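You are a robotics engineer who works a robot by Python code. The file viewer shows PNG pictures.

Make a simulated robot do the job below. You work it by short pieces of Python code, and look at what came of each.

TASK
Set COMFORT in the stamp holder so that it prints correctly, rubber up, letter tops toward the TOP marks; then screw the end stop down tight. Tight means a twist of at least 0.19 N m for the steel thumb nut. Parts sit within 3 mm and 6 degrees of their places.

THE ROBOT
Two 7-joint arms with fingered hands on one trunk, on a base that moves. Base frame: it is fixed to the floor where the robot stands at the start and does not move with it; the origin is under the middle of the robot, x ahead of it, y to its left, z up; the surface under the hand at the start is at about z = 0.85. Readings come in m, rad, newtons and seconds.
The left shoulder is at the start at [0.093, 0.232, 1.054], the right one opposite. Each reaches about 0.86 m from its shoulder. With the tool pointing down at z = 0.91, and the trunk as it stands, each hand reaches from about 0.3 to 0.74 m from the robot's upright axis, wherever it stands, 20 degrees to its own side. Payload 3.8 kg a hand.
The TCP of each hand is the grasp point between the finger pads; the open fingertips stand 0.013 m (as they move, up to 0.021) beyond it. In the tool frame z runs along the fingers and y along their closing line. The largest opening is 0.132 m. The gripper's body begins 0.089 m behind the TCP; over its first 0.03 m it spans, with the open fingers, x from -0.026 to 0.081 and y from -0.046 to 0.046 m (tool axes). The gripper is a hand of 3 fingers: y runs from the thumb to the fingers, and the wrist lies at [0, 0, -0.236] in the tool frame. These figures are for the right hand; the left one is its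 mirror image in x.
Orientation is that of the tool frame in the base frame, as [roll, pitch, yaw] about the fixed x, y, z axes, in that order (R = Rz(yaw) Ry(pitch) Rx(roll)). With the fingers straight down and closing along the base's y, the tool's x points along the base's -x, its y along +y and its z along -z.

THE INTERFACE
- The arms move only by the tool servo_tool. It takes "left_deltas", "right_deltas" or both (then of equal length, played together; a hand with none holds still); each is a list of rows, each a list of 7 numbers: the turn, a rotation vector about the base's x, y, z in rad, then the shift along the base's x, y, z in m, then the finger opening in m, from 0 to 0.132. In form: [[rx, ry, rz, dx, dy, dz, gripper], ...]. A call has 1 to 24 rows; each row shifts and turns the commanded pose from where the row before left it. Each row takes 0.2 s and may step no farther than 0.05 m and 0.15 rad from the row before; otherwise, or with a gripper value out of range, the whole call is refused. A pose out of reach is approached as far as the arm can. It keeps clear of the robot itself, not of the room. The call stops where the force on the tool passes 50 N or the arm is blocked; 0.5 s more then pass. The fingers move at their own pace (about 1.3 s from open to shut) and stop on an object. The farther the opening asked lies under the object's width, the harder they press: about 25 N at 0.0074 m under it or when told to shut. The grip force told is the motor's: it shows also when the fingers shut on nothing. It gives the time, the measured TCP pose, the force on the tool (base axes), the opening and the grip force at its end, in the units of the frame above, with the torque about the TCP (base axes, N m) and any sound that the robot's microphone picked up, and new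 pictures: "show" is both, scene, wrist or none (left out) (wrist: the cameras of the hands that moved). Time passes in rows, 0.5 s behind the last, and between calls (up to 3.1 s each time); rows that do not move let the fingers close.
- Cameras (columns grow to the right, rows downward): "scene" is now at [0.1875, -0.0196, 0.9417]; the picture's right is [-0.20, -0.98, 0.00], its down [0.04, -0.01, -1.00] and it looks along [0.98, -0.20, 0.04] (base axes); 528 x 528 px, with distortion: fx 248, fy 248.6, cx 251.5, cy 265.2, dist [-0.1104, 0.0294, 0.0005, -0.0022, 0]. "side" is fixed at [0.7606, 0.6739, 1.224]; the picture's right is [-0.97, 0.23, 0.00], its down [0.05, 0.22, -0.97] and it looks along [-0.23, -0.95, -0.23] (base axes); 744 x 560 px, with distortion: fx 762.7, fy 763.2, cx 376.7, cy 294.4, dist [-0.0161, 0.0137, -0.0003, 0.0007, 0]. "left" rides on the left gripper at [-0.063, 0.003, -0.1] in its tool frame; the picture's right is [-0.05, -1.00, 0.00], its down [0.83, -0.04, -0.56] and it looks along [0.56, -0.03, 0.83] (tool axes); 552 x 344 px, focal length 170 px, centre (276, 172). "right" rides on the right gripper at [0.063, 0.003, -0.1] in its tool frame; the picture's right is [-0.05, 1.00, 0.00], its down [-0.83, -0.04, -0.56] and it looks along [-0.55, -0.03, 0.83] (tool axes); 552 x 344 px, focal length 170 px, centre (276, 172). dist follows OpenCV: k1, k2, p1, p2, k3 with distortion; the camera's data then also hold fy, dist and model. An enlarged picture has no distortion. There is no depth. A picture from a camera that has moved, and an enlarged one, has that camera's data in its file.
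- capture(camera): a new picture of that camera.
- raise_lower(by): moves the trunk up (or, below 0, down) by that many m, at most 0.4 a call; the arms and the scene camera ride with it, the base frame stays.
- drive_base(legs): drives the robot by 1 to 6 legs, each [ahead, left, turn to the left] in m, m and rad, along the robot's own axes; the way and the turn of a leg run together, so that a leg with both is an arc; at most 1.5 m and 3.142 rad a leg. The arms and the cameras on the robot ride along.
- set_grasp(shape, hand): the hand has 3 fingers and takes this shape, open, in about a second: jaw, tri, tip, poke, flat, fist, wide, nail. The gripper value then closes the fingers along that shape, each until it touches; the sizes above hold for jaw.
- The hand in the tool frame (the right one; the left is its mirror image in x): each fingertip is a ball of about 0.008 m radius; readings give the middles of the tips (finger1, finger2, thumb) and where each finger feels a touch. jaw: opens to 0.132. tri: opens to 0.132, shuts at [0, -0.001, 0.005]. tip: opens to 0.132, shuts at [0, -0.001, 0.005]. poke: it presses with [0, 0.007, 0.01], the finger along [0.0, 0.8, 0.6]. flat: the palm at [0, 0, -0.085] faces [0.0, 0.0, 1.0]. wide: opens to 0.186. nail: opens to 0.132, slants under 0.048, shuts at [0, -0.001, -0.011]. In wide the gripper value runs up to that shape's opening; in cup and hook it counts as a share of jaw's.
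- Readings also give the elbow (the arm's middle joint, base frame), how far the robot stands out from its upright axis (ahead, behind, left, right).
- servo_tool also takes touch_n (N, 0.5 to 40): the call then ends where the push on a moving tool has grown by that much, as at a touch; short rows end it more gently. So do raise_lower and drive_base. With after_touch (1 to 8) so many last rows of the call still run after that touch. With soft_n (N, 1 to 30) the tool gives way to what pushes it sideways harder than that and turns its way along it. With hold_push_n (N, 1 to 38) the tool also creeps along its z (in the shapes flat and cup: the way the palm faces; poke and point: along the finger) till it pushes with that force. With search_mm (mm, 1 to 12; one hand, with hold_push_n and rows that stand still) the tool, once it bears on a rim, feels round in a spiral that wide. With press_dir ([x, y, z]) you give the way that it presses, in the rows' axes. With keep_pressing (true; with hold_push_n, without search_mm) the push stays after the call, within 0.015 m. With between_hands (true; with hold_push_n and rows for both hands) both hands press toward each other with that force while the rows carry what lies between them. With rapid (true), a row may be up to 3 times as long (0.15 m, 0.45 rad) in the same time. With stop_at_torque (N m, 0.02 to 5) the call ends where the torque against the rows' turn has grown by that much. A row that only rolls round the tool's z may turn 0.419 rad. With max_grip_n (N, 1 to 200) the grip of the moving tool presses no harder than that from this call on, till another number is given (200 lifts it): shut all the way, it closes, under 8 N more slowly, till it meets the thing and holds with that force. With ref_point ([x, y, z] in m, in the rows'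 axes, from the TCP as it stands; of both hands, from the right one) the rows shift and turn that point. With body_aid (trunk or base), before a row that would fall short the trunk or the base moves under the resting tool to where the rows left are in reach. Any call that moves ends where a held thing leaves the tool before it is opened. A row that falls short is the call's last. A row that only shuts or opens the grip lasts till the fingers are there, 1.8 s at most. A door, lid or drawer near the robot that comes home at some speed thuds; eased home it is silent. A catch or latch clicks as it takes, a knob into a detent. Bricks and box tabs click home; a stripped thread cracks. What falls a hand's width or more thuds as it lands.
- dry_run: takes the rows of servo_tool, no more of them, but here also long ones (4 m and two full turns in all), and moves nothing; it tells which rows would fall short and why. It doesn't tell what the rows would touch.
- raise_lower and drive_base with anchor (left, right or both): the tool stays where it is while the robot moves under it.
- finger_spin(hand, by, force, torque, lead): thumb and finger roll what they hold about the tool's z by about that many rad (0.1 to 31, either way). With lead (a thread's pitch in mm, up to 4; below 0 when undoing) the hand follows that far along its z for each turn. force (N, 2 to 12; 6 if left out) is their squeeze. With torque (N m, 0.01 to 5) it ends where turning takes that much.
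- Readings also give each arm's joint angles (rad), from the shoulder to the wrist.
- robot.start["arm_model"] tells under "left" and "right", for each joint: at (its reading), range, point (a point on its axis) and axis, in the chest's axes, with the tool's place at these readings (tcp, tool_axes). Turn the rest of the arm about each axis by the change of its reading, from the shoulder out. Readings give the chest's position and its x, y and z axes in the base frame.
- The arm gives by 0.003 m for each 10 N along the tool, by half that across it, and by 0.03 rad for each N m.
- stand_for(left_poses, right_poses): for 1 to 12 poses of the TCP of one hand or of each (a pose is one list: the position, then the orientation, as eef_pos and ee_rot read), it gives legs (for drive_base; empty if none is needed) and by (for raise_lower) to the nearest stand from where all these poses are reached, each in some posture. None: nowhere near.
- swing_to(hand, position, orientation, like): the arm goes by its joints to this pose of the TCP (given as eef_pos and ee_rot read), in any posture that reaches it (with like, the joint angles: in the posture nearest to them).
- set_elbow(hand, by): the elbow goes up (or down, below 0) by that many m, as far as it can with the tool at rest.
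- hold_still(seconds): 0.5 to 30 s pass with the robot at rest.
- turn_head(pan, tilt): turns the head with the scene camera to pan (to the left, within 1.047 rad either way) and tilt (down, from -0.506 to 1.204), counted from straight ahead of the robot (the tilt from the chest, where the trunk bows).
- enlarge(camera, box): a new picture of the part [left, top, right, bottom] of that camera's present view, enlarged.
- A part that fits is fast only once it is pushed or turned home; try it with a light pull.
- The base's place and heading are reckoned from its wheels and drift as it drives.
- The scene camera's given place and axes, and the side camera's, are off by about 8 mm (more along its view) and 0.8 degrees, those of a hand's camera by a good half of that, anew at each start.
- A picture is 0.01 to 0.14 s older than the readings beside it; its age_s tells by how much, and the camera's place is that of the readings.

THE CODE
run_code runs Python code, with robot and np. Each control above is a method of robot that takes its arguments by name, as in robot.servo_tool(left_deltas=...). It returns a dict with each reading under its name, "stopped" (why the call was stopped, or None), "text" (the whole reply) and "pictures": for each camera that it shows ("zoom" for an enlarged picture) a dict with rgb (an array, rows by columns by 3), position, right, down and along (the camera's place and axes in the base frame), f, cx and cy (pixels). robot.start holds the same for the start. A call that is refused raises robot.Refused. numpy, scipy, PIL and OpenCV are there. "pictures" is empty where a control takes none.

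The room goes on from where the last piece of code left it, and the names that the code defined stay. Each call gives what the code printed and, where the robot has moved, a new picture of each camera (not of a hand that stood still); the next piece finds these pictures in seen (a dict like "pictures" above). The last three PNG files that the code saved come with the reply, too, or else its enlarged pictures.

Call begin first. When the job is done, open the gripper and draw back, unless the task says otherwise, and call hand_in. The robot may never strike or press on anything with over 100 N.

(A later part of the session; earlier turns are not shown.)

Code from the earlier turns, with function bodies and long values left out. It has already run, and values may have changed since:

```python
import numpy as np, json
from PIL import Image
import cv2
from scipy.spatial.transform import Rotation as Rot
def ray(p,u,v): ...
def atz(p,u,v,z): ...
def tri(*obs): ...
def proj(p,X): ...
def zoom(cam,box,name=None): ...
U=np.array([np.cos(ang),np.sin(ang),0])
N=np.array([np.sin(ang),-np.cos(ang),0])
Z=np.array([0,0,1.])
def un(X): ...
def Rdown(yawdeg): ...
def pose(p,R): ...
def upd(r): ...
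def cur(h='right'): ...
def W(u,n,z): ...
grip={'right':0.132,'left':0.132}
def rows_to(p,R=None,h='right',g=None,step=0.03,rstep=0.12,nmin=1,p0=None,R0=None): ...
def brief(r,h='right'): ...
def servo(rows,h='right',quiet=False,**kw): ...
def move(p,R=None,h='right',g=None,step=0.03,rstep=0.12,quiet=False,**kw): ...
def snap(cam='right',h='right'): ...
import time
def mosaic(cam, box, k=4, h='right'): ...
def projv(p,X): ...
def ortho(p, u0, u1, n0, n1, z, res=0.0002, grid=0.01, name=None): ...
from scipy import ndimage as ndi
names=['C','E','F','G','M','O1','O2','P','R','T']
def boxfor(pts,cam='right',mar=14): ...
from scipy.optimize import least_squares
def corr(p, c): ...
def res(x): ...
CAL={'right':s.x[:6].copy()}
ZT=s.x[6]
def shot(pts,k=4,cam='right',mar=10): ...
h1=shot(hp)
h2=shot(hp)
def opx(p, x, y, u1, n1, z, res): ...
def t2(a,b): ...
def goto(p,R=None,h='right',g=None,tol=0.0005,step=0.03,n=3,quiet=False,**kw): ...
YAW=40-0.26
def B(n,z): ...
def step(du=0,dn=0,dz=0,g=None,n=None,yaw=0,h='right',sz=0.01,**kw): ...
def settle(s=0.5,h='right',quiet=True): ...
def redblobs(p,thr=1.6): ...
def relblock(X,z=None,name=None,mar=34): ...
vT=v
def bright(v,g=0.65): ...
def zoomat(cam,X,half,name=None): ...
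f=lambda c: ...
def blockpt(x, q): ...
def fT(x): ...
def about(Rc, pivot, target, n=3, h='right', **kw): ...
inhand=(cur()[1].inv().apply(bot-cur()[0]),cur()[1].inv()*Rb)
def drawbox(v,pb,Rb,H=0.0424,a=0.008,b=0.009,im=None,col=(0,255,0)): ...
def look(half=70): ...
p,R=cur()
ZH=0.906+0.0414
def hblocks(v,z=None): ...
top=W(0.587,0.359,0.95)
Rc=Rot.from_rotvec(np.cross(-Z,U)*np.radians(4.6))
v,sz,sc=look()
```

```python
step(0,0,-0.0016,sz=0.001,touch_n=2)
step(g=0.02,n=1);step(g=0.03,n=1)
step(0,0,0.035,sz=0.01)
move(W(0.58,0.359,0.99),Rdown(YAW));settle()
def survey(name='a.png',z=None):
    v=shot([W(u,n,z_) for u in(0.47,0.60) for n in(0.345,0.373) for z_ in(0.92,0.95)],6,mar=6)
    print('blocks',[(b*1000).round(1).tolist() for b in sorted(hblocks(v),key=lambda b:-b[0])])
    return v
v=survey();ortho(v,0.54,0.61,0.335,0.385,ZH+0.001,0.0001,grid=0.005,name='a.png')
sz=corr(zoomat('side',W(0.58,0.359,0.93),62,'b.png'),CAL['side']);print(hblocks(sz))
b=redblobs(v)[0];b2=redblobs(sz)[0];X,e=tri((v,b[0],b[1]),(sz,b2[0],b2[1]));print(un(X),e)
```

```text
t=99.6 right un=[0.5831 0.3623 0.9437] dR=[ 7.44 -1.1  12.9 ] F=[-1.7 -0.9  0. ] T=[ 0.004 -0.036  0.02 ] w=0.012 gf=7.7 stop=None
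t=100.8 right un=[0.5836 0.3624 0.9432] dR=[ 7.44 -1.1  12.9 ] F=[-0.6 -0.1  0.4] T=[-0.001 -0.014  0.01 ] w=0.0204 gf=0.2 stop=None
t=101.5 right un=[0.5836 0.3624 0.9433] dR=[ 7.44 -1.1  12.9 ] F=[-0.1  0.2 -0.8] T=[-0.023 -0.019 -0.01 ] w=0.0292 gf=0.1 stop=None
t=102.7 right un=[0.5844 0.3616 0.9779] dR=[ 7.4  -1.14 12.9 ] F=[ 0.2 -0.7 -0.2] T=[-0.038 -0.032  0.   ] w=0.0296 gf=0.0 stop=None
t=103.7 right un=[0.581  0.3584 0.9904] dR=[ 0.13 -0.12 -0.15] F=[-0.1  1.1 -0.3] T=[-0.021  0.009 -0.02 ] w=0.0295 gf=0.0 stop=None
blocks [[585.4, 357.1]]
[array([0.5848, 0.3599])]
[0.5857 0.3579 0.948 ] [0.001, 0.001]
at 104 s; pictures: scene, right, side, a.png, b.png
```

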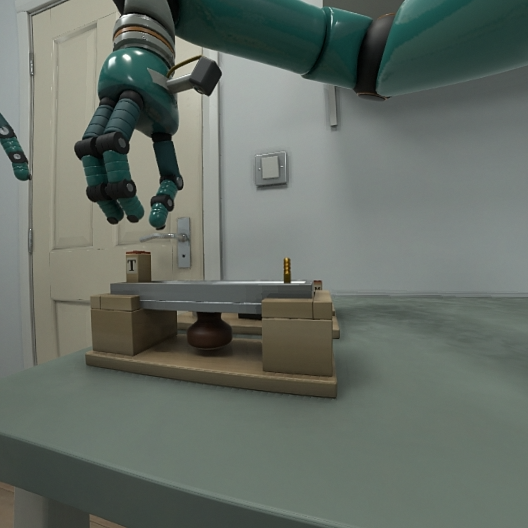

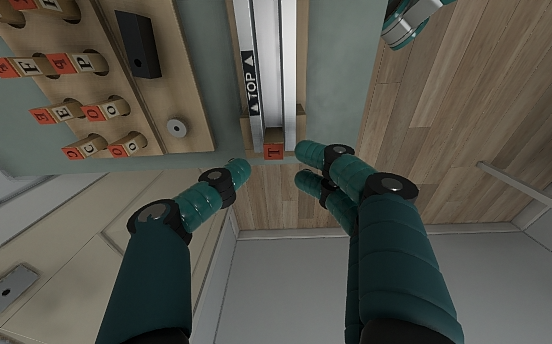

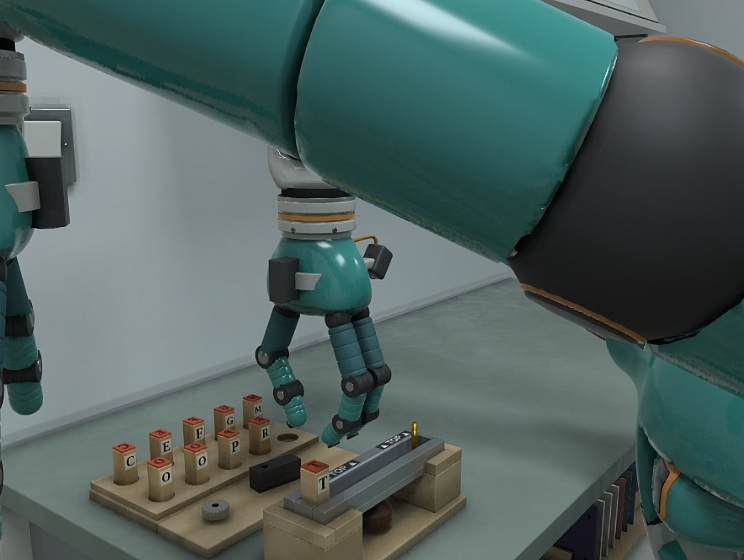

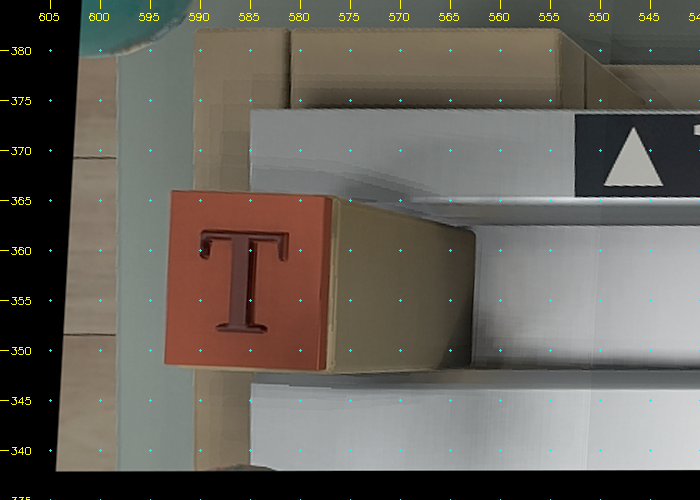

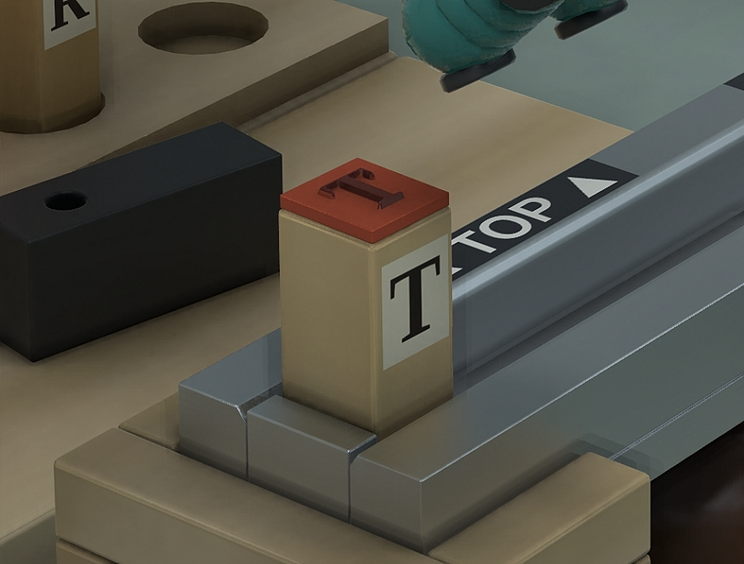

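```python
HB=0.0424
def box_edges(a,b,z0,z1,top=True,bottom=True,vert=True):
    E=[];cs=[(-1,-1),(1,-1),(1,1),(-1,1)];ns=[(0,-1,0),(1,0,0),(0,1,0),(-1,0,0)]
    for k in range(4):
        (i,j),(i2,j2)=cs[k],cs[(k+1)%4]
        if top:E.append(((i*a,j*b,z1),(i2*a,j2*b,z1),[ns[k],(0,0,1)]))
        if bottom:E.append(((i*a,j*b,z0),(i2*a,j2*b,z0),[ns[k]]))
        if vert:E.append(((i*a,j*b,z0),(i*a,j*b,z1),[ns[k],ns[k-1]]))
    return E
BLOCK=box_edges(0.00785,0.00885,0,HB-0.002,top=False)+box_edges(0.0076,0.0086,HB-0.002,HB,vert=False)
UNZ=np.c_[U,N,Z]
def prep(v):
    if 'lab' not in v:
        im=cv2.GaussianBlur(bright(v),(0,0),0.9);v['lab']=cv2.cvtColor(im.astype(np.float32)/255,cv2.COLOR_RGB2Lab)
        f=im.astype(int);m=((f[...,1]>f[...,0]+14)&(f[...,2]>f[...,0]+10)&(f[...,1]>f[...,2]-6))
        v['mask']=ndi.binary_dilation(ndi.binary_opening(m,iterations=2),iterations=4)
def samples(model,v,pb,Rb,zmin):
    Q=[];T=[]
    for p0,p1,ns in model:
        p0=np.array(p0);p1=np.array(p1);mid=pb+Rb.apply(UNZ@((p0+p1)/2));e=v['position']-mid;e/=np.linalg.norm(e)
        if max(Rb.apply(UNZ@np.array(n,float))@e for n in ns)<0.04: continue
        L=np.linalg.norm(p1-p0)
        for t in np.linspace(0.08,0.92,max(3,int(L/0.001))):
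            q=p0+t*(p1-p0)
            if zmin is not None and (pb+Rb.apply(UNZ@q))[2]<zmin: continue
            Q.append(UNZ@q);T.append(UNZ@(p1-p0)/L)
    return np.array(Q),np.array(T)
def fitpose(vs,pb,Rb,model=BLOCK,ranges=(16,12,8,5,3,3),zmins=None,names=None,prior=(0.004,0.15)):
    offs=np.zeros((len(vs),3));zmins=zmins or [None]*len(vs);pb0,Rb0=pb,Rb
    for v in vs: prep(v)
    for rng in ranges:
        data=[]
        for k,v in enumerate(vs):
            Q,T=samples(model,v,pb,Rb,zmins[k]);X=pb+offs[k]+Rb.apply(Q)
            q=projv(v,X);t=projv(v,X+1e-4*Rb.apply(T))-q;t/=np.linalg.norm(t,axis=1)[:,None];n=np.c_[-t[:,1],t[:,0]]
            s=np.arange(-rng-1,rng+1.01,0.5)
            P=(q[:,None,:]+s[None,:,None]*n[:,None,:]).astype(np.float32)
            prof=sum(cv2.remap(v['lab'],P[...,0]+np.float32(o*t[:,0:1]),P[...,1]+np.float32(o*t[:,1:2]),cv2.INTER_LINEAR,borderMode=cv2.BORDER_REPLICATE) for o in(-2,0,2))/3
            mk=cv2.remap(v['mask'].astype(np.uint8),P[...,0],P[...,1],cv2.INTER_NEAREST,borderValue=1)>0
            g=np.linalg.norm(prof[:,4:]-prof[:,:-4],axis=2);g[mk[:,2:-2]]=0;ss=s[2:-2]
            sc=np.sqrt(g)*np.exp(-0.5*(ss/(1.0*rng))**2);j=sc.argmax(1);gg=g[np.arange(len(j)),j]
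            ok=(gg>1.5)&~mk[:,len(s)//2]
            data.append((Q[ok],n[ok],(q+ss[j][:,None]*n)[ok],np.minimum(gg[ok]/5,1)))
        def f(x):
            p_=pb+x[:3];R_=Rot.from_rotvec(x[3:6])*Rb;o=np.vstack([np.zeros(3),x[6:].reshape(-1,3)])
            out=[]
            for k,v in enumerate(vs):
                Q,n,m,w=data[k];e=((projv(v,p_+o[k]+R_.apply(Q))-m)*n).sum(1)
                c=max(1.0,rng/4);out.append(w*np.sign(e)*np.sqrt(c*c*np.log1p((e/c)**2)))
            return np.r_[np.concatenate(out),x[6:]/0.0003,(p_-pb0)/prior[0],(R_*Rb0.inv()).as_rotvec()/prior[1]]
        s=least_squares(f,np.r_[np.zeros(6),offs[1:].ravel()],x_scale=np.r_[[1e-4]*3,[3e-3]*3,[1e-4]*(3*len(vs)-3)],max_nfev=30)
        pb=pb+s.x[:3];Rb=Rot.from_rotvec(s.x[3:6])*Rb;offs[1:]=s.x[6:].reshape(-1,3)
    if names:
        ims=[]
        for k,v in enumerate(vs):
            im=bright(v);Q,T=samples(model,v,pb,Rb,zmins[k]);qq=projv(v,pb+offs[k]+Rb.apply(Q))
            for q in qq: cv2.circle(im,tuple(np.round(q*16).astype(int)),14,(0,255,0),-1,cv2.LINE_AA,4)
            x0,y0=np.maximum(qq.min(0)-70,0).astype(int);x1,y1=(qq.max(0)+70).astype(int);ims.append(im[y0:y1,x0:x1])
        H=max(i.shape[0] for i in ims);Image.fromarray(np.hstack([np.pad(i,((0,H-i.shape[0]),(0,4),(0,0))) for i in ims])).save(names)
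    return pb,Rb,offs,np.sqrt(np.mean(s.fun**2))
def show(pb,Rb,offs=None,e=None):
    print('bottom',(un(pb)*1000).round(1),'top',(un(pb+Rb.apply(Z*HB))*1000).round(1),'rot(U,N,Z)',np.degrees(un(Rb.as_rotvec())).round(1),'' if offs is None else [(un(o)*1000).round(1) for o in offs[1:]],e)
o=fitpose([v,sz],W(0.586,0.359,0.906),Rot.identity(),zmins=[None,0.923],names='a.png');show(*o)
o=fitpose([vT],W(0.578,0.359,0.932),Rot.from_euler('z',-5,degrees=True),names='b.png',ranges=(24,20,16,12,8,5,3,3));show(*o)
```

```text
bottom [584.7 357.  907.3] top [585.  356.9 949.7] rot(U,N,Z) [-0.1 -0.4 -2.6] [array([ 1.3,  1.6, -0.4])] 0.6075043582492801
bottom [576.5 359.4 932.8] top [577.4 359.2 975.2] rot(U,N,Z) [ -0.3  -1.1 -10.6] [] 0.4054398762765479
at 104 s; pictures: a.png, b.png
```

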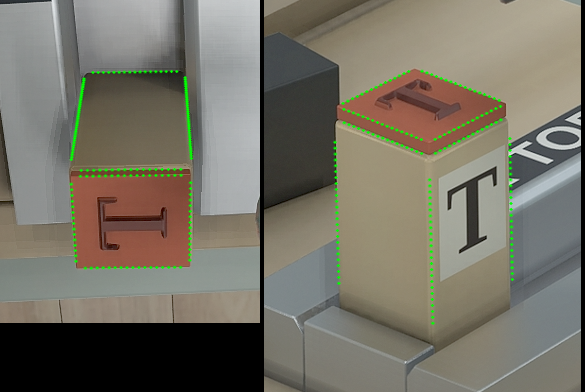

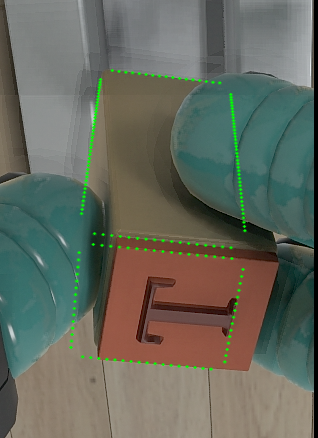

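```python
RUB=np.array([UNZ@np.array([i*0.0077,j*0.0087,z]) for i in(-1,1) for j in(-1,1) for z in(HB-0.002,HB)])
DIRS=np.array([[np.cos(a),np.sin(a)] for a in np.arange(24)*np.pi/12])
WOOD=box_edges(0.0078,0.0088,0,HB-0.003,top=False)
def edgescore(v,pb,Rb,zmin):
    Q,T=samples(WOOD,v,pb,Rb,zmin);X=pb+Rb.apply(Q)
    q=projv(v,X);t=projv(v,X+1e-4*Rb.apply(T))-q;t/=np.linalg.norm(t,axis=1)[:,None];n=np.c_[-t[:,1],t[:,0]]
    rm=lambda im,P:cv2.remap(im,P[:,0:1].astype(np.float32),P[:,1:2].astype(np.float32),cv2.INTER_LINEAR,borderMode=cv2.BORDER_REPLICATE)[:,0]
    g=np.linalg.norm(rm(v['lab'],q+2.5*n)-rm(v['lab'],q-2.5*n),axis=1);g[rm(v['mask'].astype(np.uint8),q)>0]=0
    return np.sqrt(np.minimum(g,12)).sum()
def blockpose(vs,top,zmins=None,name=None,yaw0=0,maxt=10):
    zmins=zmins or [None]*len(vs);hulls=[]
    for v in vs:
        prep(v);q=proj(v,top);b=min(redblobs(v),key=lambda b:np.hypot(b[0]-q[0],b[1]-q[1]));hulls.append((b[3]@DIRS.T).max(0)+0.3)
    def mk(x,tilt):
        Rb=Rot.from_rotvec(W(*tilt,0))*Rot.from_rotvec(Z*x[3]);return x[:3]-Rb.apply(Z*HB),Rb
    def fh(x,tilt):
        pb,Rb=mk(x,tilt);o=np.vstack([np.zeros(3),x[4:].reshape(-1,3)])
        e=np.concatenate([(projv(v,pb+o[k]+Rb.apply(RUB))@DIRS.T).max(0)-hulls[k] for k,v in enumerate(vs)])
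        return np.r_[np.sign(e)*np.sqrt(4*np.log1p(e*e/4)),x[4:]/0.0004,(x[:3]-top)/0.003]
    x=np.r_[top,np.radians(yaw0),np.zeros(3*len(vs)-3)];tilt=np.zeros(2)
    xs=np.r_[[1e-4]*3,3e-3,[1e-4]*(3*len(vs)-3)]
    for span,stp in((maxt,1.0),(2,0.5),(0.75,0.25)):
        x=least_squares(fh,x,args=(tilt,),x_scale=xs).x
        o=np.vstack([np.zeros(3),x[4:].reshape(-1,3)]);best=None
        for a in np.arange(-span,span+1e-6,stp):
            for b in np.arange(-span,span+1e-6,stp):
                t=tilt+np.radians([a,b]);pb,Rb=mk(x,t)
                sc=sum(edgescore(v,pb+o[k],Rb,zmins[k]) for k,v in enumerate(vs))
                if best is None or sc>best[0]: best=(sc,t)
        tilt=best[1]
    s=least_squares(fh,x,args=(tilt,),x_scale=xs);x=s.x
    pb,Rb=mk(x,tilt);offs=np.vstack([np.zeros(3),x[4:].reshape(-1,3)])
    if name:
        ims=[]
        for k,v in enumerate(vs):
            im=bright(v);Q,T=samples(BLOCK,v,pb,Rb,zmins[k]);qq=projv(v,pb+offs[k]+Rb.apply(Q))
            for q in qq: cv2.circle(im,tuple(np.round(q*16).astype(int)),12,(0,255,0),-1,cv2.LINE_AA,4)
            x0,y0=np.maximum(qq.min(0)-[110,70],0).astype(int);x1,y1=(qq.max(0)+[110,90]).astype(int);ims.append(im[y0:y1,x0:x1])
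        H=max(i.shape[0] for i in ims);Image.fromarray(np.hstack([np.pad(i,((0,H-i.shape[0]),(0,4),(0,0))) for i in ims])).save(name)
    return pb,Rb,offs,round(float(np.sqrt(np.mean(s.fun**2))),2)
t0=time.time()
o=blockpose([v,sz],W(0.586,0.359,0.9484),zmins=[None,0.923],name='a.png');show(*o)
o=blockpose([vT],W(0.578,0.359,0.974),name='b.png');show(*o);print(time.time()-t0)
```

```text
bottom [589.1 353.7 905.1] top [586.3 357.2 947.3] rot(U,N,Z) [ 4.8  3.7 -0.8] [array([0.3, 1.6, 1.5])] 2.02
bottom [577.2 360.2 930.8] top [579.7 356.  972.9] rot(U,N,Z) [ -6.2  -2.8 -14.4] [] 1.05
3.7941150665283203
at 104 s; pictures: a.png, b.png
```

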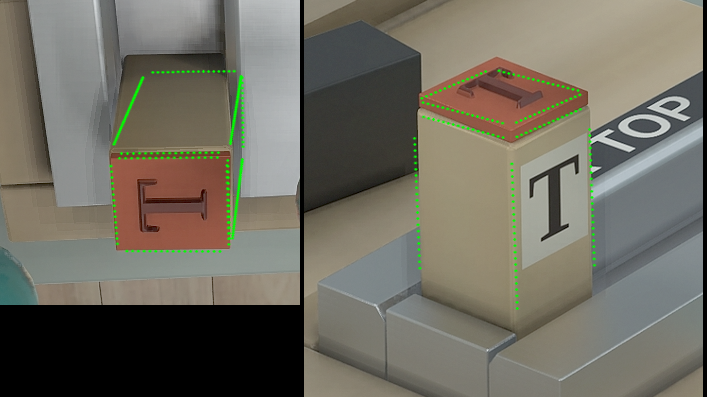

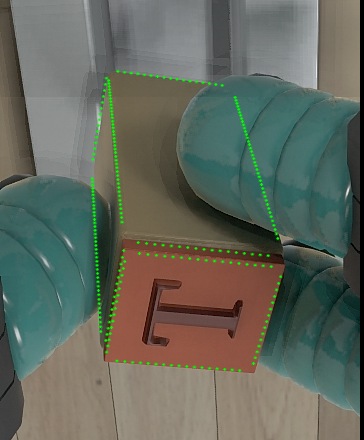

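```python
WC=np.array([UNZ@np.array([i*0.0078,j*0.0088,z]) for z in(0,HB-0.003) for i,j in((-1,-1),(1,-1),(1,1),(-1,1))])
def edgescore(v,pb,Rb,zmin):
    X=pb+Rb.apply(WC);q=projv(v,X);h=cv2.convexHull(q.astype(np.float32),returnPoints=False)[:,0]
    rm=lambda im,P:cv2.remap(im,P[:,0:1].astype(np.float32),P[:,1:2].astype(np.float32),cv2.INTER_LINEAR,borderMode=cv2.BORDER_REPLICATE)[:,0]
    tot=0;Lt=0
    for a,b in zip(h,np.roll(h,-1)):
        if a>=4 and b>=4: continue
        t=np.linspace(0.04,0.96,24)[:,None];P=q[a]+t*(q[b]-q[a]);zz=X[a,2]+t[:,0]*(X[b,2]-X[a,2])
        L=np.linalg.norm(q[b]-q[a]);d=(q[b]-q[a])/L;n=np.array([-d[1],d[0]])
        g=np.linalg.norm(rm(v['lab'],P+2*n)-rm(v['lab'],P-2*n),axis=1);g=np.sqrt(np.minimum(g,12))
        g[rm(v['mask'].astype(np.uint8),P)>0]=1.5
        if zmin is not None: g[zz<zmin]=1.5
        tot+=g.mean()*L;Lt+=L
    return tot/Lt
import inspect
def blockpose(vs,top,zmins=None,name=None,yaw0=0,maxt=10):
    zmins=zmins or [None]*len(vs);hulls=[]
    for v in vs:
        prep(v);q=proj(v,top);b=min(redblobs(v),key=lambda b:np.hypot(b[0]-q[0],b[1]-q[1]));hulls.append((b[3]@DIRS.T).max(0)+0.3)
    def mk(x,tilt):
        Rb=Rot.from_rotvec(W(*tilt,0))*Rot.from_rotvec(Z*x[3]);return x[:3]-Rb.apply(Z*HB),Rb
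    def fh(x,tilt):
        pb,Rb=mk(x,tilt);o=np.vstack([np.zeros(3),x[4:].reshape(-1,3)])
        e=np.concatenate([(projv(v,pb+o[k]+Rb.apply(RUB))@DIRS.T).max(0)-hulls[k] for k,v in enumerate(vs)])
        return np.r_[np.sign(e)*np.sqrt(4*np.log1p(e*e/4)),x[4:]/0.001,(x[:2]-top[:2])/0.005,(x[2]-top[2])/0.0005]
    x=np.r_[top,np.radians(yaw0),np.zeros(3*len(vs)-3)];tilt=np.zeros(2)
    xs=np.r_[[1e-4]*3,3e-3,[1e-4]*(3*len(vs)-3)]
    for span,stp in((maxt,0.67),(2,0.5),(0.75,0.25)):
        x=least_squares(fh,x,args=(tilt,),x_scale=xs).x
        o=np.vstack([np.zeros(3),x[4:].reshape(-1,3)]);best=None
        for a in np.arange(-span,span+1e-6,stp):
            for b in np.arange(-span,span+1e-6,stp):
                t=tilt+np.radians([a,b]);pb,Rb=mk(x,t)
                sc=sum(edgescore(v,pb+o[k],Rb,zmins[k]) for k,v in enumerate(vs))
                if best is None or sc>best[0]: best=(sc,t)
        tilt=best[1]
    s=least_squares(fh,x,args=(tilt,),x_scale=xs);x=s.x
    pb,Rb=mk(x,tilt);offs=np.vstack([np.zeros(3),x[4:].reshape(-1,3)])
    if name:
        ims=[]
        for k,v in enumerate(vs):
            im=bright(v);Q,T=samples(BLOCK,v,pb,Rb,zmins[k]);qq=projv(v,pb+offs[k]+Rb.apply(Q))
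            for q in qq: cv2.circle(im,tuple(np.round(q*16).astype(int)),12,(0,255,0),-1,cv2.LINE_AA,4)
            x0,y0=np.maximum(qq.min(0)-[110,70],0).astype(int);x1,y1=(qq.max(0)+[110,90]).astype(int);ims.append(im[y0:y1,x0:x1])
        H=max(i.shape[0] for i in ims);Image.fromarray(np.hstack([np.pad(i,((0,H-i.shape[0]),(0,4),(0,0))) for i in ims])).save(name)
    return pb,Rb,offs,round(float(np.sqrt(np.mean(s.fun**2))),2)
o=blockpose([v,sz],W(0.586,0.359,0.9484),zmins=[None,0.923],name='a.png');show(*o)
o=blockpose([vT],W(0.578,0.359,0.974),name='b.png');show(*o)
```

```text
bottom [585.3 357.3 904.6] top [586.4 357.2 947. ] rot(U,N,Z) [-0.2 -1.5 -2.4] [array([-1.2,  2.7,  1.3])] 1.55
bottom [577.2 360.1 931. ] top [579.6 356.  973.1] rot(U,N,Z) [ -5.9  -2.5 -14.3] [] 1.03
at 104 s; pictures: a.png, b.png
```

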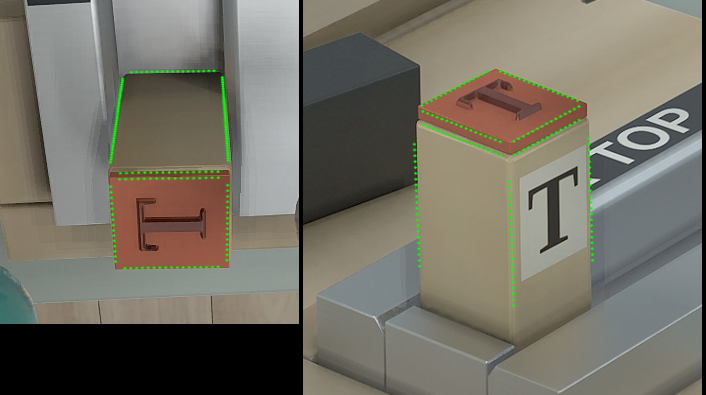

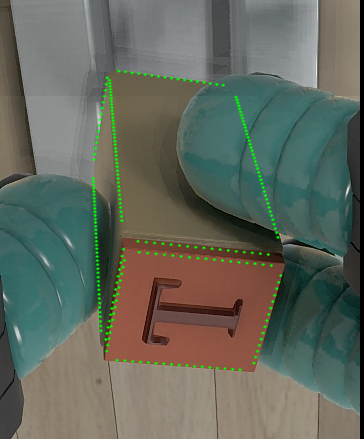

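```python
def zline(p,uv,u,n):
    o,d=ray(p,*uv);X=W(u,n,0);t=((X-o)[:2]@d[:2])/(d[:2]@d[:2]);q=o+t*d;return un(q)
for uv in [(373,228),(373,243),(376,437)]: print(zline(sz,uv,0.594,0.350))
print(zline(sz,(421,480),0.600,0.337),zline(sz,(179,383),0.600,0.381))
for uv in [(281,193),(358,158),(448,190),(373,228)]: print(un(atz(sz,*uv,0.948)))
sc=zoomat('scene',W(0.585,0.359,0.93),44,'a.png')
Image.fromarray(bright(v)).crop((0,v['rgb'].shape[0]-330,v['rgb'].shape[1],v['rgb'].shape[0])).resize((v['rgb'].shape[1]*2,660)).save('b.png');print(v['rgb'].shape)
ortho(v,0.54,0.61,0.335,0.385,0.92,0.0001,grid=0.005,name='c.png');
```

```text
[0.5941 0.3501 0.9497]
[0.5941 0.3502 0.9476]
[0.5942 0.3502 0.9194]
[0.6001 0.3372 0.9199] [0.5999 0.3809 0.9201]
[0.5908 0.3696 0.948 ]
[0.5762 0.3685 0.948 ]
[0.5765 0.352  0.948 ]
[0.5914 0.3525 0.948 ]
(1014, 396, 3)
at 104 s; pictures: a.png, b.png, c.png
```

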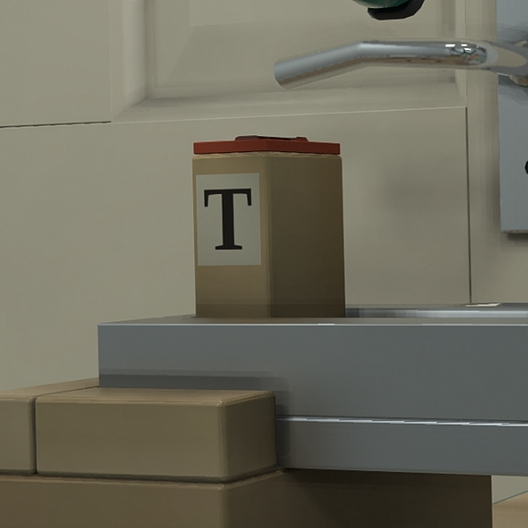

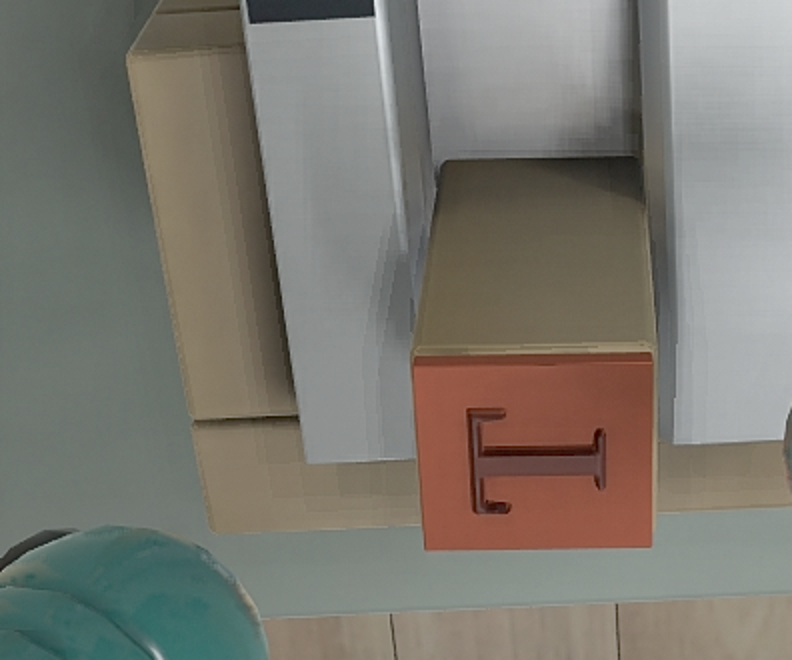

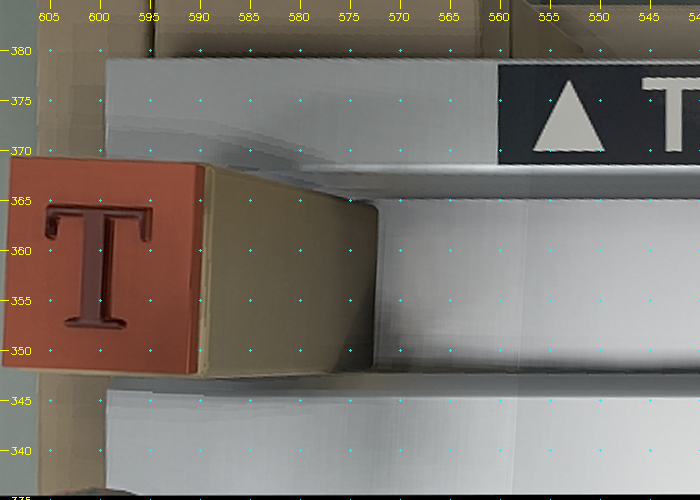

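```python
HB=0.0435;ZH=0.9487
RUB=np.array([UNZ@np.array([i*0.0077,j*0.0087,z]) for i in(-1,1) for j in(-1,1) for z in(HB-0.0021,HB)])
WC=np.array([UNZ@np.array([i*0.0078,j*0.0088,z]) for z in(0,HB-0.003) for i,j in((-1,-1),(1,-1),(1,1),(-1,1))])
BLOCK=box_edges(0.00785,0.00885,0,HB-0.002,top=False)+box_edges(0.0077,0.0087,HB-0.0021,HB,vert=False)
uu,nn=np.meshgrid(np.r_[np.arange(0.4235,0.479,0.0003),np.arange(0.508,0.564,0.0003)],np.arange(0.3712,0.3798,0.0003))
LP=uu.reshape(-1,1)*U+nn.reshape(-1,1)*N+0.92*Z
def samp(im,q): return cv2.remap(im,q[:,0:1].astype(np.float32),q[:,1:2].astype(np.float32),cv2.INTER_LINEAR,borderMode=cv2.BORDER_REPLICATE)[:,0]
def gray(v,s): return cv2.GaussianBlur(cv2.cvtColor(v['rgb'],cv2.COLOR_RGB2GRAY).astype(np.float32),(0,0),s)
REF=samp(gray(h1,0.7),projv(h1,LP))
from scipy.optimize import minimize
def register(v,quiet=False):
    f=v['rgb'].astype(int);bad=ndi.binary_dilation(ndi.binary_opening((np.abs(f[...,0]-f[...,2])>14)&(np.abs(f[...,0]-f[...,2])>0.2*f.max(2)),iterations=2),iterations=14)
    q=projv(v,LP);H,Wd=bad.shape
    ok=(q[:,0]>15)&(q[:,1]>15)&(q[:,0]<Wd-15)&(q[:,1]<H-15)&(samp(bad.astype(np.uint8),q)==0)
    if ok.sum()<600: print('register: too little label');return v
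    P=LP[ok];ref=REF[ok];g=gray(v,1.5)
    def c(d): return -np.corrcoef(samp(g,projv(v,P-W(*d)*1e-3)),ref)[0,1]+0.002*d[2]**2
    d=min(([a,b,0] for a in np.arange(-3,3.1,.5) for b in np.arange(-3,3.1,.5)),key=c)
    s=minimize(c,np.array(d,float),method='Nelder-Mead',options=dict(initial_simplex=np.array(d)+np.vstack([np.zeros(3),0.5*np.eye(3)]),xatol=0.02,fatol=1e-5))
    w=dict(v);w['off']=W(*s.x)*1e-3;w['position']=v['position']+w['off']
    if not quiet: print('register',s.x.round(1),round(-s.fun,2),int(ok.sum()))
    return w
vr=register(v);register(h2);register(vT)
o=blockpose([vr,sz],W(0.586,0.359,0.9497),zmins=[None,0.923]);show(*o)
RG=Rot.from_rotvec(U*np.radians(4))*Rdown(YAW+13)
OFF=W(-0.0022,0.0012,0)   # TCP from block centre
def above(n,g=0.028):
    p,R=cur()
    if p[2]<0.985: step(0,0,0.99-p[2],sz=0.02,quiet=True)
    move(B(n,0.99)+OFF,RG,g=g,quiet=True)
    move(B(n,0.922)+OFF,RG,quiet=True,step=0.02);settle()
    for dz in(-0.008,-0.0145):
        d,v=relblock(B(n,ZT));e=W(d[0],d[1],0)+OFF;print('rel',(d*1000).round(1))
        if np.linalg.norm(e)>0.0003: servo([[0,0,0,*e,g]],quiet=True)
        r=step(0,0,dz,sz=0.005,touch_n=3,quiet=True)
        if r['stopped']: print(r['stopped']);return False
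    settle();d,v=relblock(B(n,ZT),name='a.png',mar=45);e=W(d[0],d[1],0)+OFF;print('rel',(d*1000).round(1));brief(r)
    if np.linalg.norm(e)>0.0005: servo([[0,0,0,*e,g]],quiet=True)
    return True
above('R')
zoomat('side',B('R',0.9),62,'b.png');
```

```text
register [0.8 1.5 0.1] 0.96 3939
register [ 0.2 -0.8  0.1] 0.95 8462
register [ 0.5 -0.2 -0.3] 1.0 1485
bottom [586.4 358.1 904.4] top [586.8 358.7 947.9] rot(U,N,Z) [ 0.7 -0.6 -2.6] [array([-2. ,  1.5,  0.5])] 1.64
rel [  2.5  -2.9 -18.2]
rel [  1.8  -0.8 -10.7]
rel [-0.4 -1.4  0.6]
t=111.0 right un=[0.4664 0.5467 0.9031] dR=[ 3.3   2.14 12.83] F=[ 1.1  0.5 -0.8] T=[-0.028  0.002  0.02 ] w=0.028 gf=0.0 stop=None
at 112 s; pictures: scene, right, side, a.png, b.png
```

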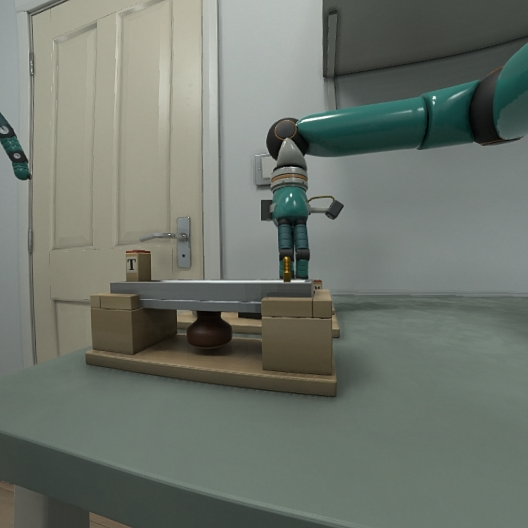

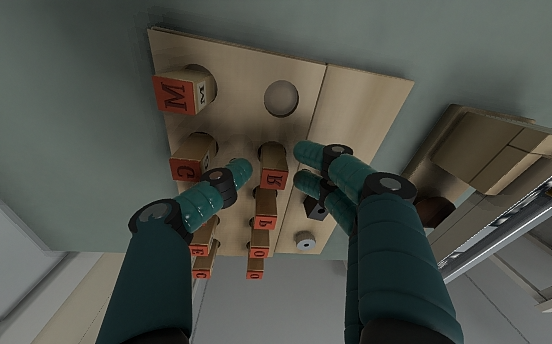

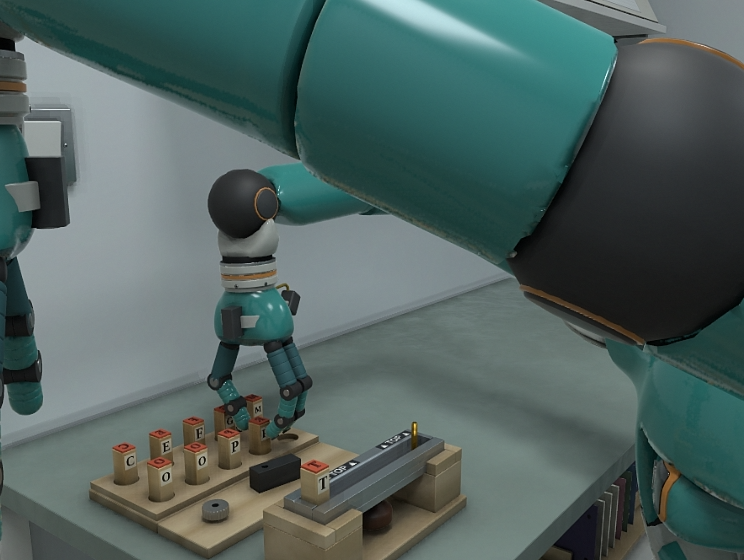

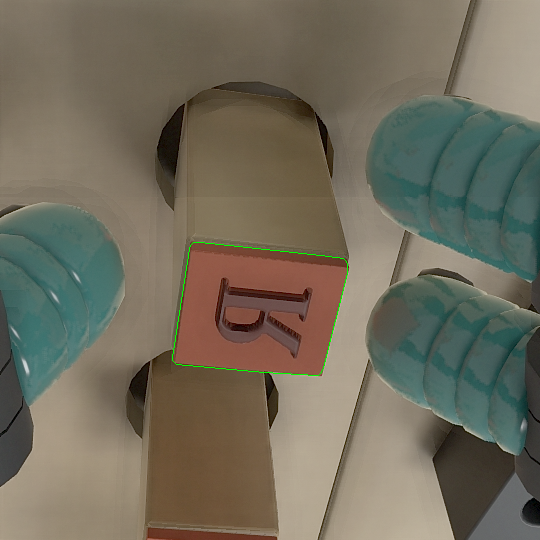

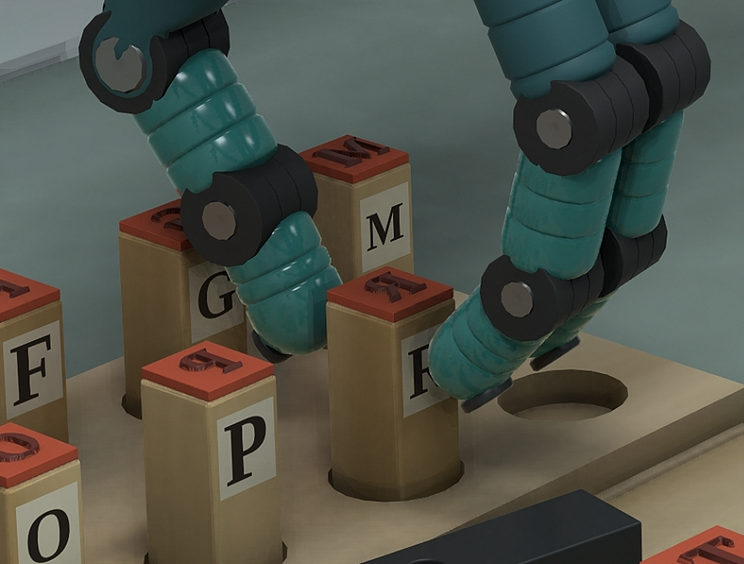

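```python
intray=[n for n in names if n!='T']
RUB0=np.array([UNZ@np.array([i*0.0077,j*0.0087,z]) for i in(-1,1) for j in(-1,1) for z in(-0.00105,0.00105)])
def regtray(name=None):
    v=shot([B(n,ZT) for n in intray],4,mar=22);bs=redblobs(v);data=[]
    for n in intray:
        q=proj(v,B(n,ZT));b=min(bs,key=lambda b:np.hypot(b[0]-q[0],b[1]-q[1]))
        ar=cv2.contourArea(cv2.convexHull(projv(v,B(n,ZT)+RUB0).astype(np.float32)))
        if np.hypot(b[0]-q[0],b[1]-q[1])<35 and 0.86<b[2]/ar<1.15: data.append((n,(b[3]@DIRS.T).max(0)+0.3))
    def f(x):
        w=dict(v);w['position']=v['position']+x[:3];Rz=Rot.from_rotvec(x[3:6])
        for k in('right','down','along'): w[k]=Rz.apply(v[k])
        e=np.concatenate([(projv(w,B(n,ZT)+RUB0)@DIRS.T).max(0)-h-x[6] for n,h in data])
        return np.r_[np.sign(e)*np.sqrt(np.log1p(e*e)),x[:3]/0.003,x[3:6]/0.001,x[6]/0.3]
    s=least_squares(f,np.zeros(7),x_scale=[1e-4]*3+[1e-3]*3+[0.1])
    p=cur()[0];pt=v['position']+s.x[:3]+Rot.from_rotvec(s.x[3:6]).apply(p-v['position'])
    print('true tcp',(un(pt)*1000).round(1),'offset',(un(pt-p)*1000).round(1),[n for n,h in data],round(np.sqrt(np.mean(s.fun**2)),2),round(s.x[6],2))
    return pt
pt=regtray();print(un(B('R',0.8995)+OFF)*1000)
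```

```text
true tcp [461.2 548.7 900.3] offset [-0.6  1.  -0.8] ['C', 'G', 'O1', 'O2', 'P', 'R'] 0.96 1.7
[463.5492 547.0659 899.5   ]
at 112 s; pictures: 298_zoom.png, 299_zoom.png, 300_zoom.png
```

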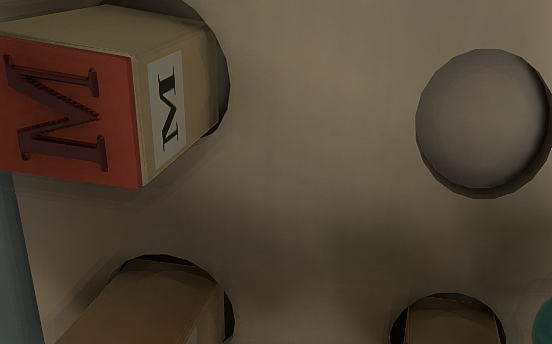

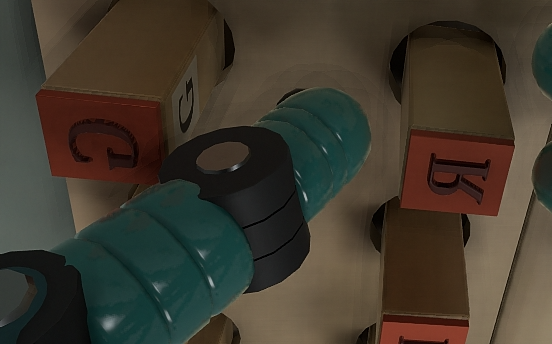

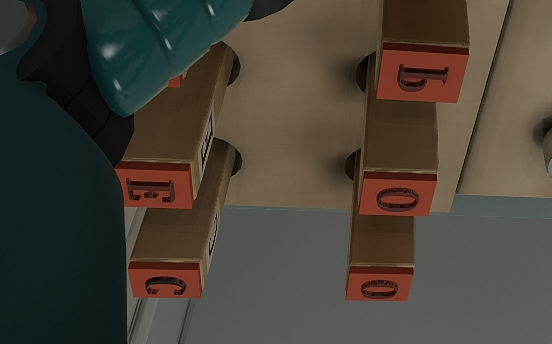

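```python
def align(n,z=0.8995,tol=0.0007):
    for i in range(3):
        pt=regtray();e=B(n,z)+OFF-pt
        if np.linalg.norm(e)<tol: break
        servo([[0,0,0,*e,grip['right']]],quiet=True);settle()
    return pt
pt=align('R')
r=step(g=0.0,max_grip_n=5);print(r['right_fingertips'],r.get('right_touch'))
def held(name='a.png',reg=False,ztop=None,side=True,zmin=None,yaw0=0):
    p,R=cur()
    pts=[p+W(0,0,0.005),p-W(0,0,0.05)]
    v=shot(pts,6,mar=30)
    if reg:
        w=register(shot([W(u,n,0.92) for u in(0.42,0.57) for n in(0.368,0.383)],4,mar=4))
        off=w.get('off',np.zeros(3));v['position']=v['position']+off;p=p+off
    vs=[v]
    if side: vs.append(corr(zoomat('side',p-W(0,0,0.015),62),CAL['side']))
    top=p+W(0.0022,-0.0012,DZTOP)
    o=blockpose(vs,top,zmins=[None,zmin][:len(vs)],name=name,yaw0=yaw0);show(*o);print('tcp',(un(p)*1000).round(1))
    return o[0],o[1],p
DZTOP=0.0048
pb,Rb,p=held(side=False)
```

```text
true tcp [461.2 548.7 900.3] offset [-0.6  1.  -0.8] ['C', 'G', 'O1', 'O2', 'P', 'R'] 0.96 1.7
true tcp [463.1 546.8 901.8] offset [-1.4  0.5 -0.1] ['G', 'O1', 'O2', 'P', 'R'] 0.9 1.61
true tcp [462.9 546.2 899.1] offset [-0.8 -0.3  1.1] ['G', 'O1', 'O2', 'P', 'R'] 0.91 1.56
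t=116.2 right un=[0.4643 0.5466 0.8981] dR=[ 3.22  2.05 12.83] F=[ 0.   0.3 -0.4] T=[ 0.006 -0.008  0.   ] w=0.0097 gf=3.0 stop=None
[[0.0121, 0.0071, 0.0037], [-0.0125, 0.0168, 0.0054], [-0.0002, -0.014, 0.0042]] [None, [-0.0091, 0.0109, 0.0047], [-0.0027, -0.007, 0.0054]]
bottom [467.9 543.  860. ] top [469.8 541.3 903.4] rot(U,N,Z) [-2.3 -2.3 -6. ] [] 0.58
tcp [464.3 546.6 898.1]
at 116 s; pictures: scene, right, side, a.png
```

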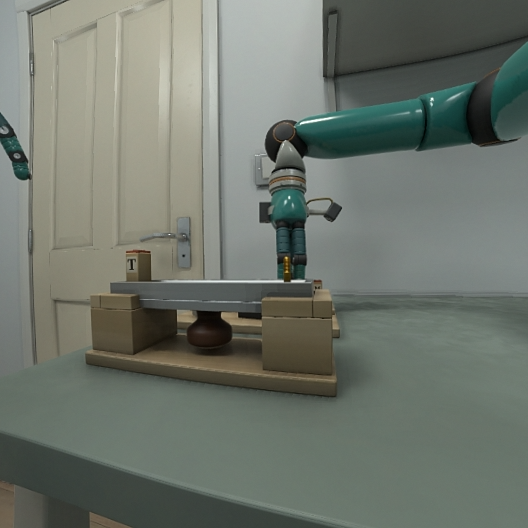

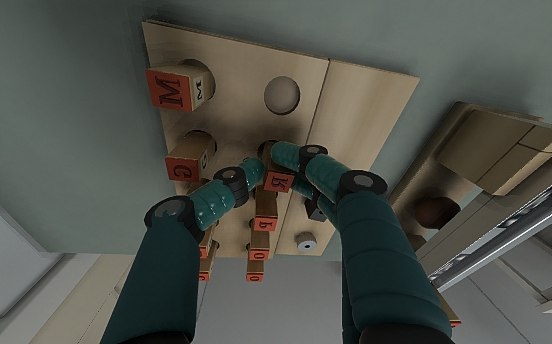

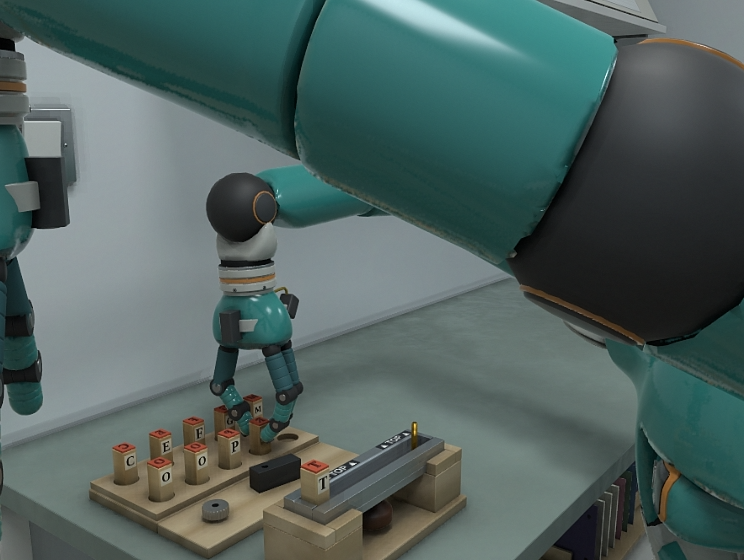

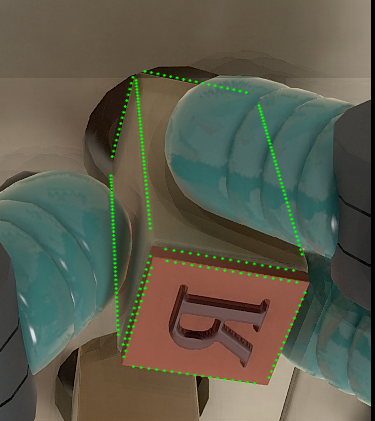

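```python
intray.remove('R');pt=regtray()
z1=corr(zoomat('side',B('R',0.9),62,'a.png'),CAL['side'])
zz=corr(zoom('side',[80,370,330,560]),CAL['side'])
for n in intray:
    q=proj(zz,B(n,ZT));b=min(redblobs(zz),key=lambda b:np.hypot(b[0]-q[0],b[1]-q[1]));print(n,(np.array(b[:2])-q).round(1),end='; ')
v=shot([p+W(0,0,0.005),p-W(0,0,0.05)],6,mar=30);Image.fromarray(bright(v)).save('b.png')
```

```text
true tcp [463.2 547.7 897.6] offset [-1.   1.1 -0.5] ['G', 'O1', 'O2', 'P'] 0.94 1.52
C [-0.4  0.2]; E [ 0.2 -0.1]; F [ 0.4 -0.2]; G [-6.4  0.6]; M [ 0.6 -0.4]; O1 [-0.3  0.7]; O2 [0.2 0.2]; P [-0.  -0.1];
at 116 s; pictures: a.png, b.png
```

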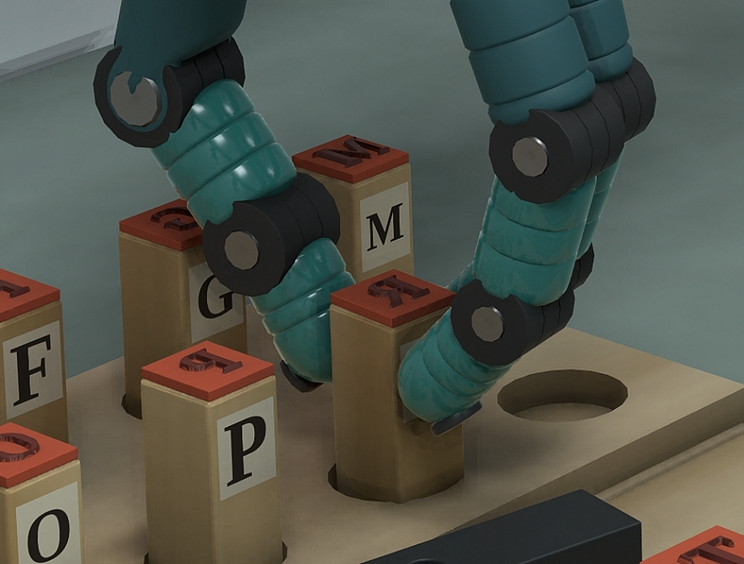

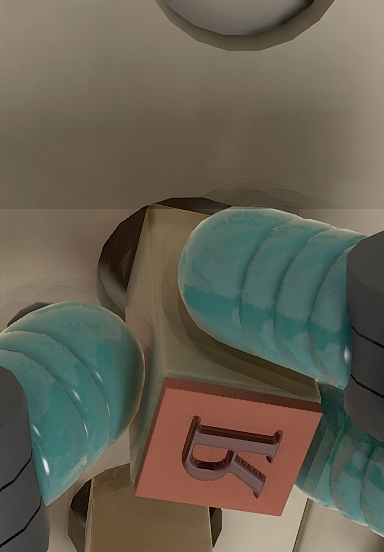

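```python
def nch(u): return 0.3590+(u-0.595)*0.0045
def slot(i): return 0.5861-0.016*i
def carry(u,R=None):
    r=step(0,0,0.018,sz=0.005,quiet=True,touch_n=4)
    if r['stopped']: print(r['stopped']);return
    step(0,0,0.072,sz=0.02,quiet=True)
    move(W(u,nch(u)+0.004,0.99),R,step=0.025,quiet=True)
    r=move(W(u,nch(u)+0.004,0.970),R);print(r['right_fingertips'],r.get('right_touch'));settle()
carry(slot(1)-0.016,Rot.from_rotvec(U*np.radians(6))*Rdown(YAW+19))
pb,Rb,p=held(reg=True)
```

```text
t=121.5 right un=[0.552  0.3619 0.9702] dR=[ 5.44  2.81 18.8 ] F=[ 0.3  0.4 -0.7] T=[ 0.009  0.021 -0.03 ] w=0.0082 gf=4.9 stop=None
[[0.0123, 0.0061, 0.0039], [-0.0125, 0.0176, 0.0049], [0.0001, -0.0119, 0.0044]] [[0.0051, 0.0032, 0.0046], [-0.0089, 0.0113, 0.0053], [-0.0015, -0.0061, 0.0047]]
register [-1.5  0.6 -1.2] 0.69 6694
bottom [556.  356.9 931.3] top [557.3 357.4 974.7] rot(U,N,Z) [ 0.5 -1.7 -2.8] [array([-1.7,  1.2,  0.6])] 2.56
tcp [550.7 362.4 969.4]
at 122 s; pictures: scene, right, side, a.png
```

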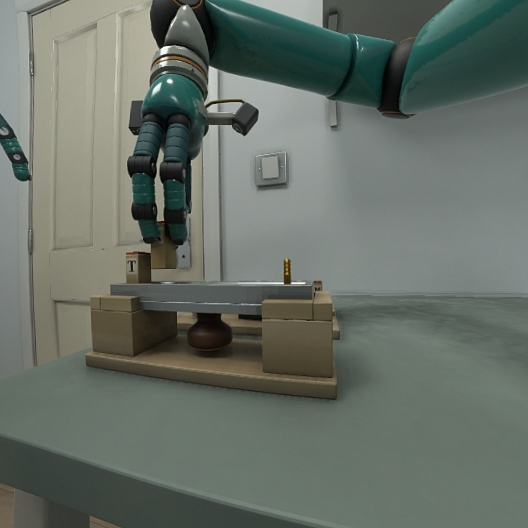

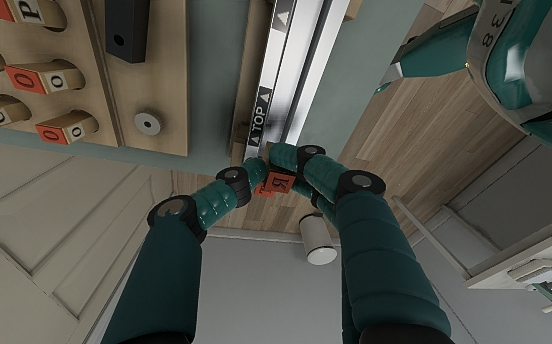

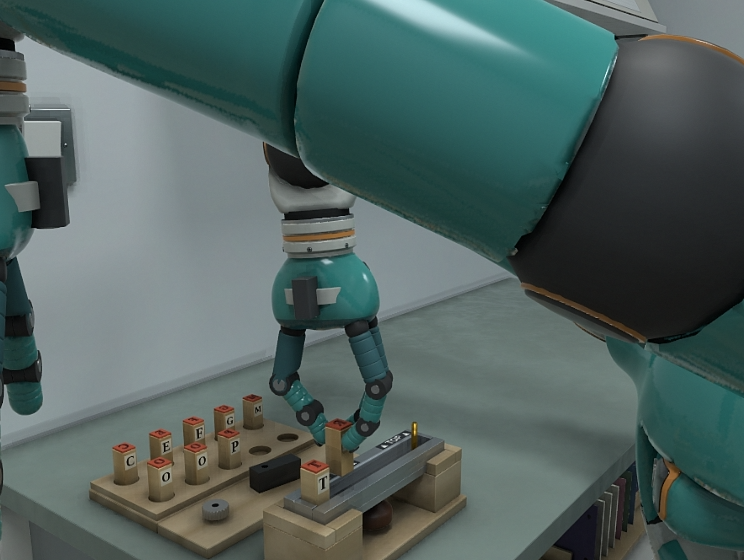

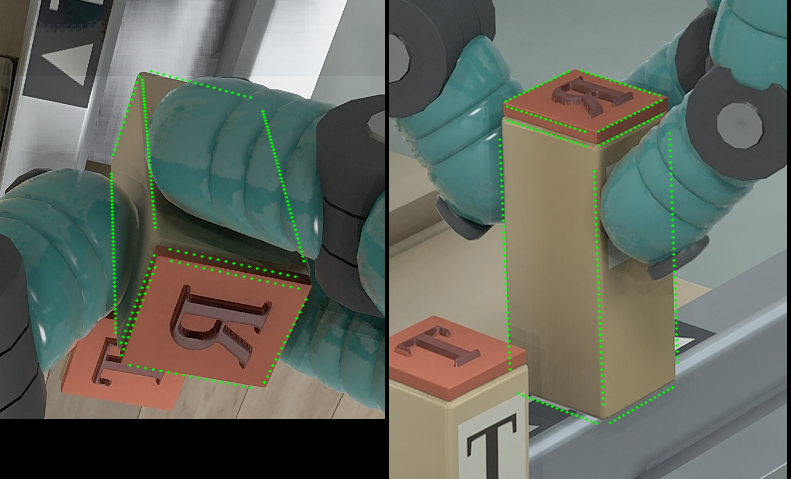

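```python
def Rwant(lead=1.5): return Rot.from_rotvec(N*np.radians(lead))*Rot.from_euler('z',-0.26,degrees=True)
def square(pb,Rb,p,u,z,lead=1.5):
    off=p-cur()[0]
    return about(Rwant(lead)*Rb.inv(),pb-off,W(u,nch(u),z)-off,n=2)
square(pb+W(0,0.0004,0),Rb,p,slot(1)-0.007,0.924);settle()
pb,Rb,p=held(reg=True)
```

```text
t=122.9 right un=[0.5598 0.3627 0.9628] dR=[ 6.33 -0.01 21.43] F=[-0.1 -0.1 -0.8] T=[-0.006  0.008  0.   ] w=0.0082 gf=5.1 stop=None
register [-0.8 -0.5  0.4] 0.65 6003
bottom [563.5 359.  924.1] top [562.2 358.6 967.5] rot(U,N,Z) [-0.5  1.6  0.6] [array([-1.2,  1.2, -0. ])] 2.47
tcp [558.9 362.3 963. ]
at 123 s; pictures: scene, right, side, a.png
```

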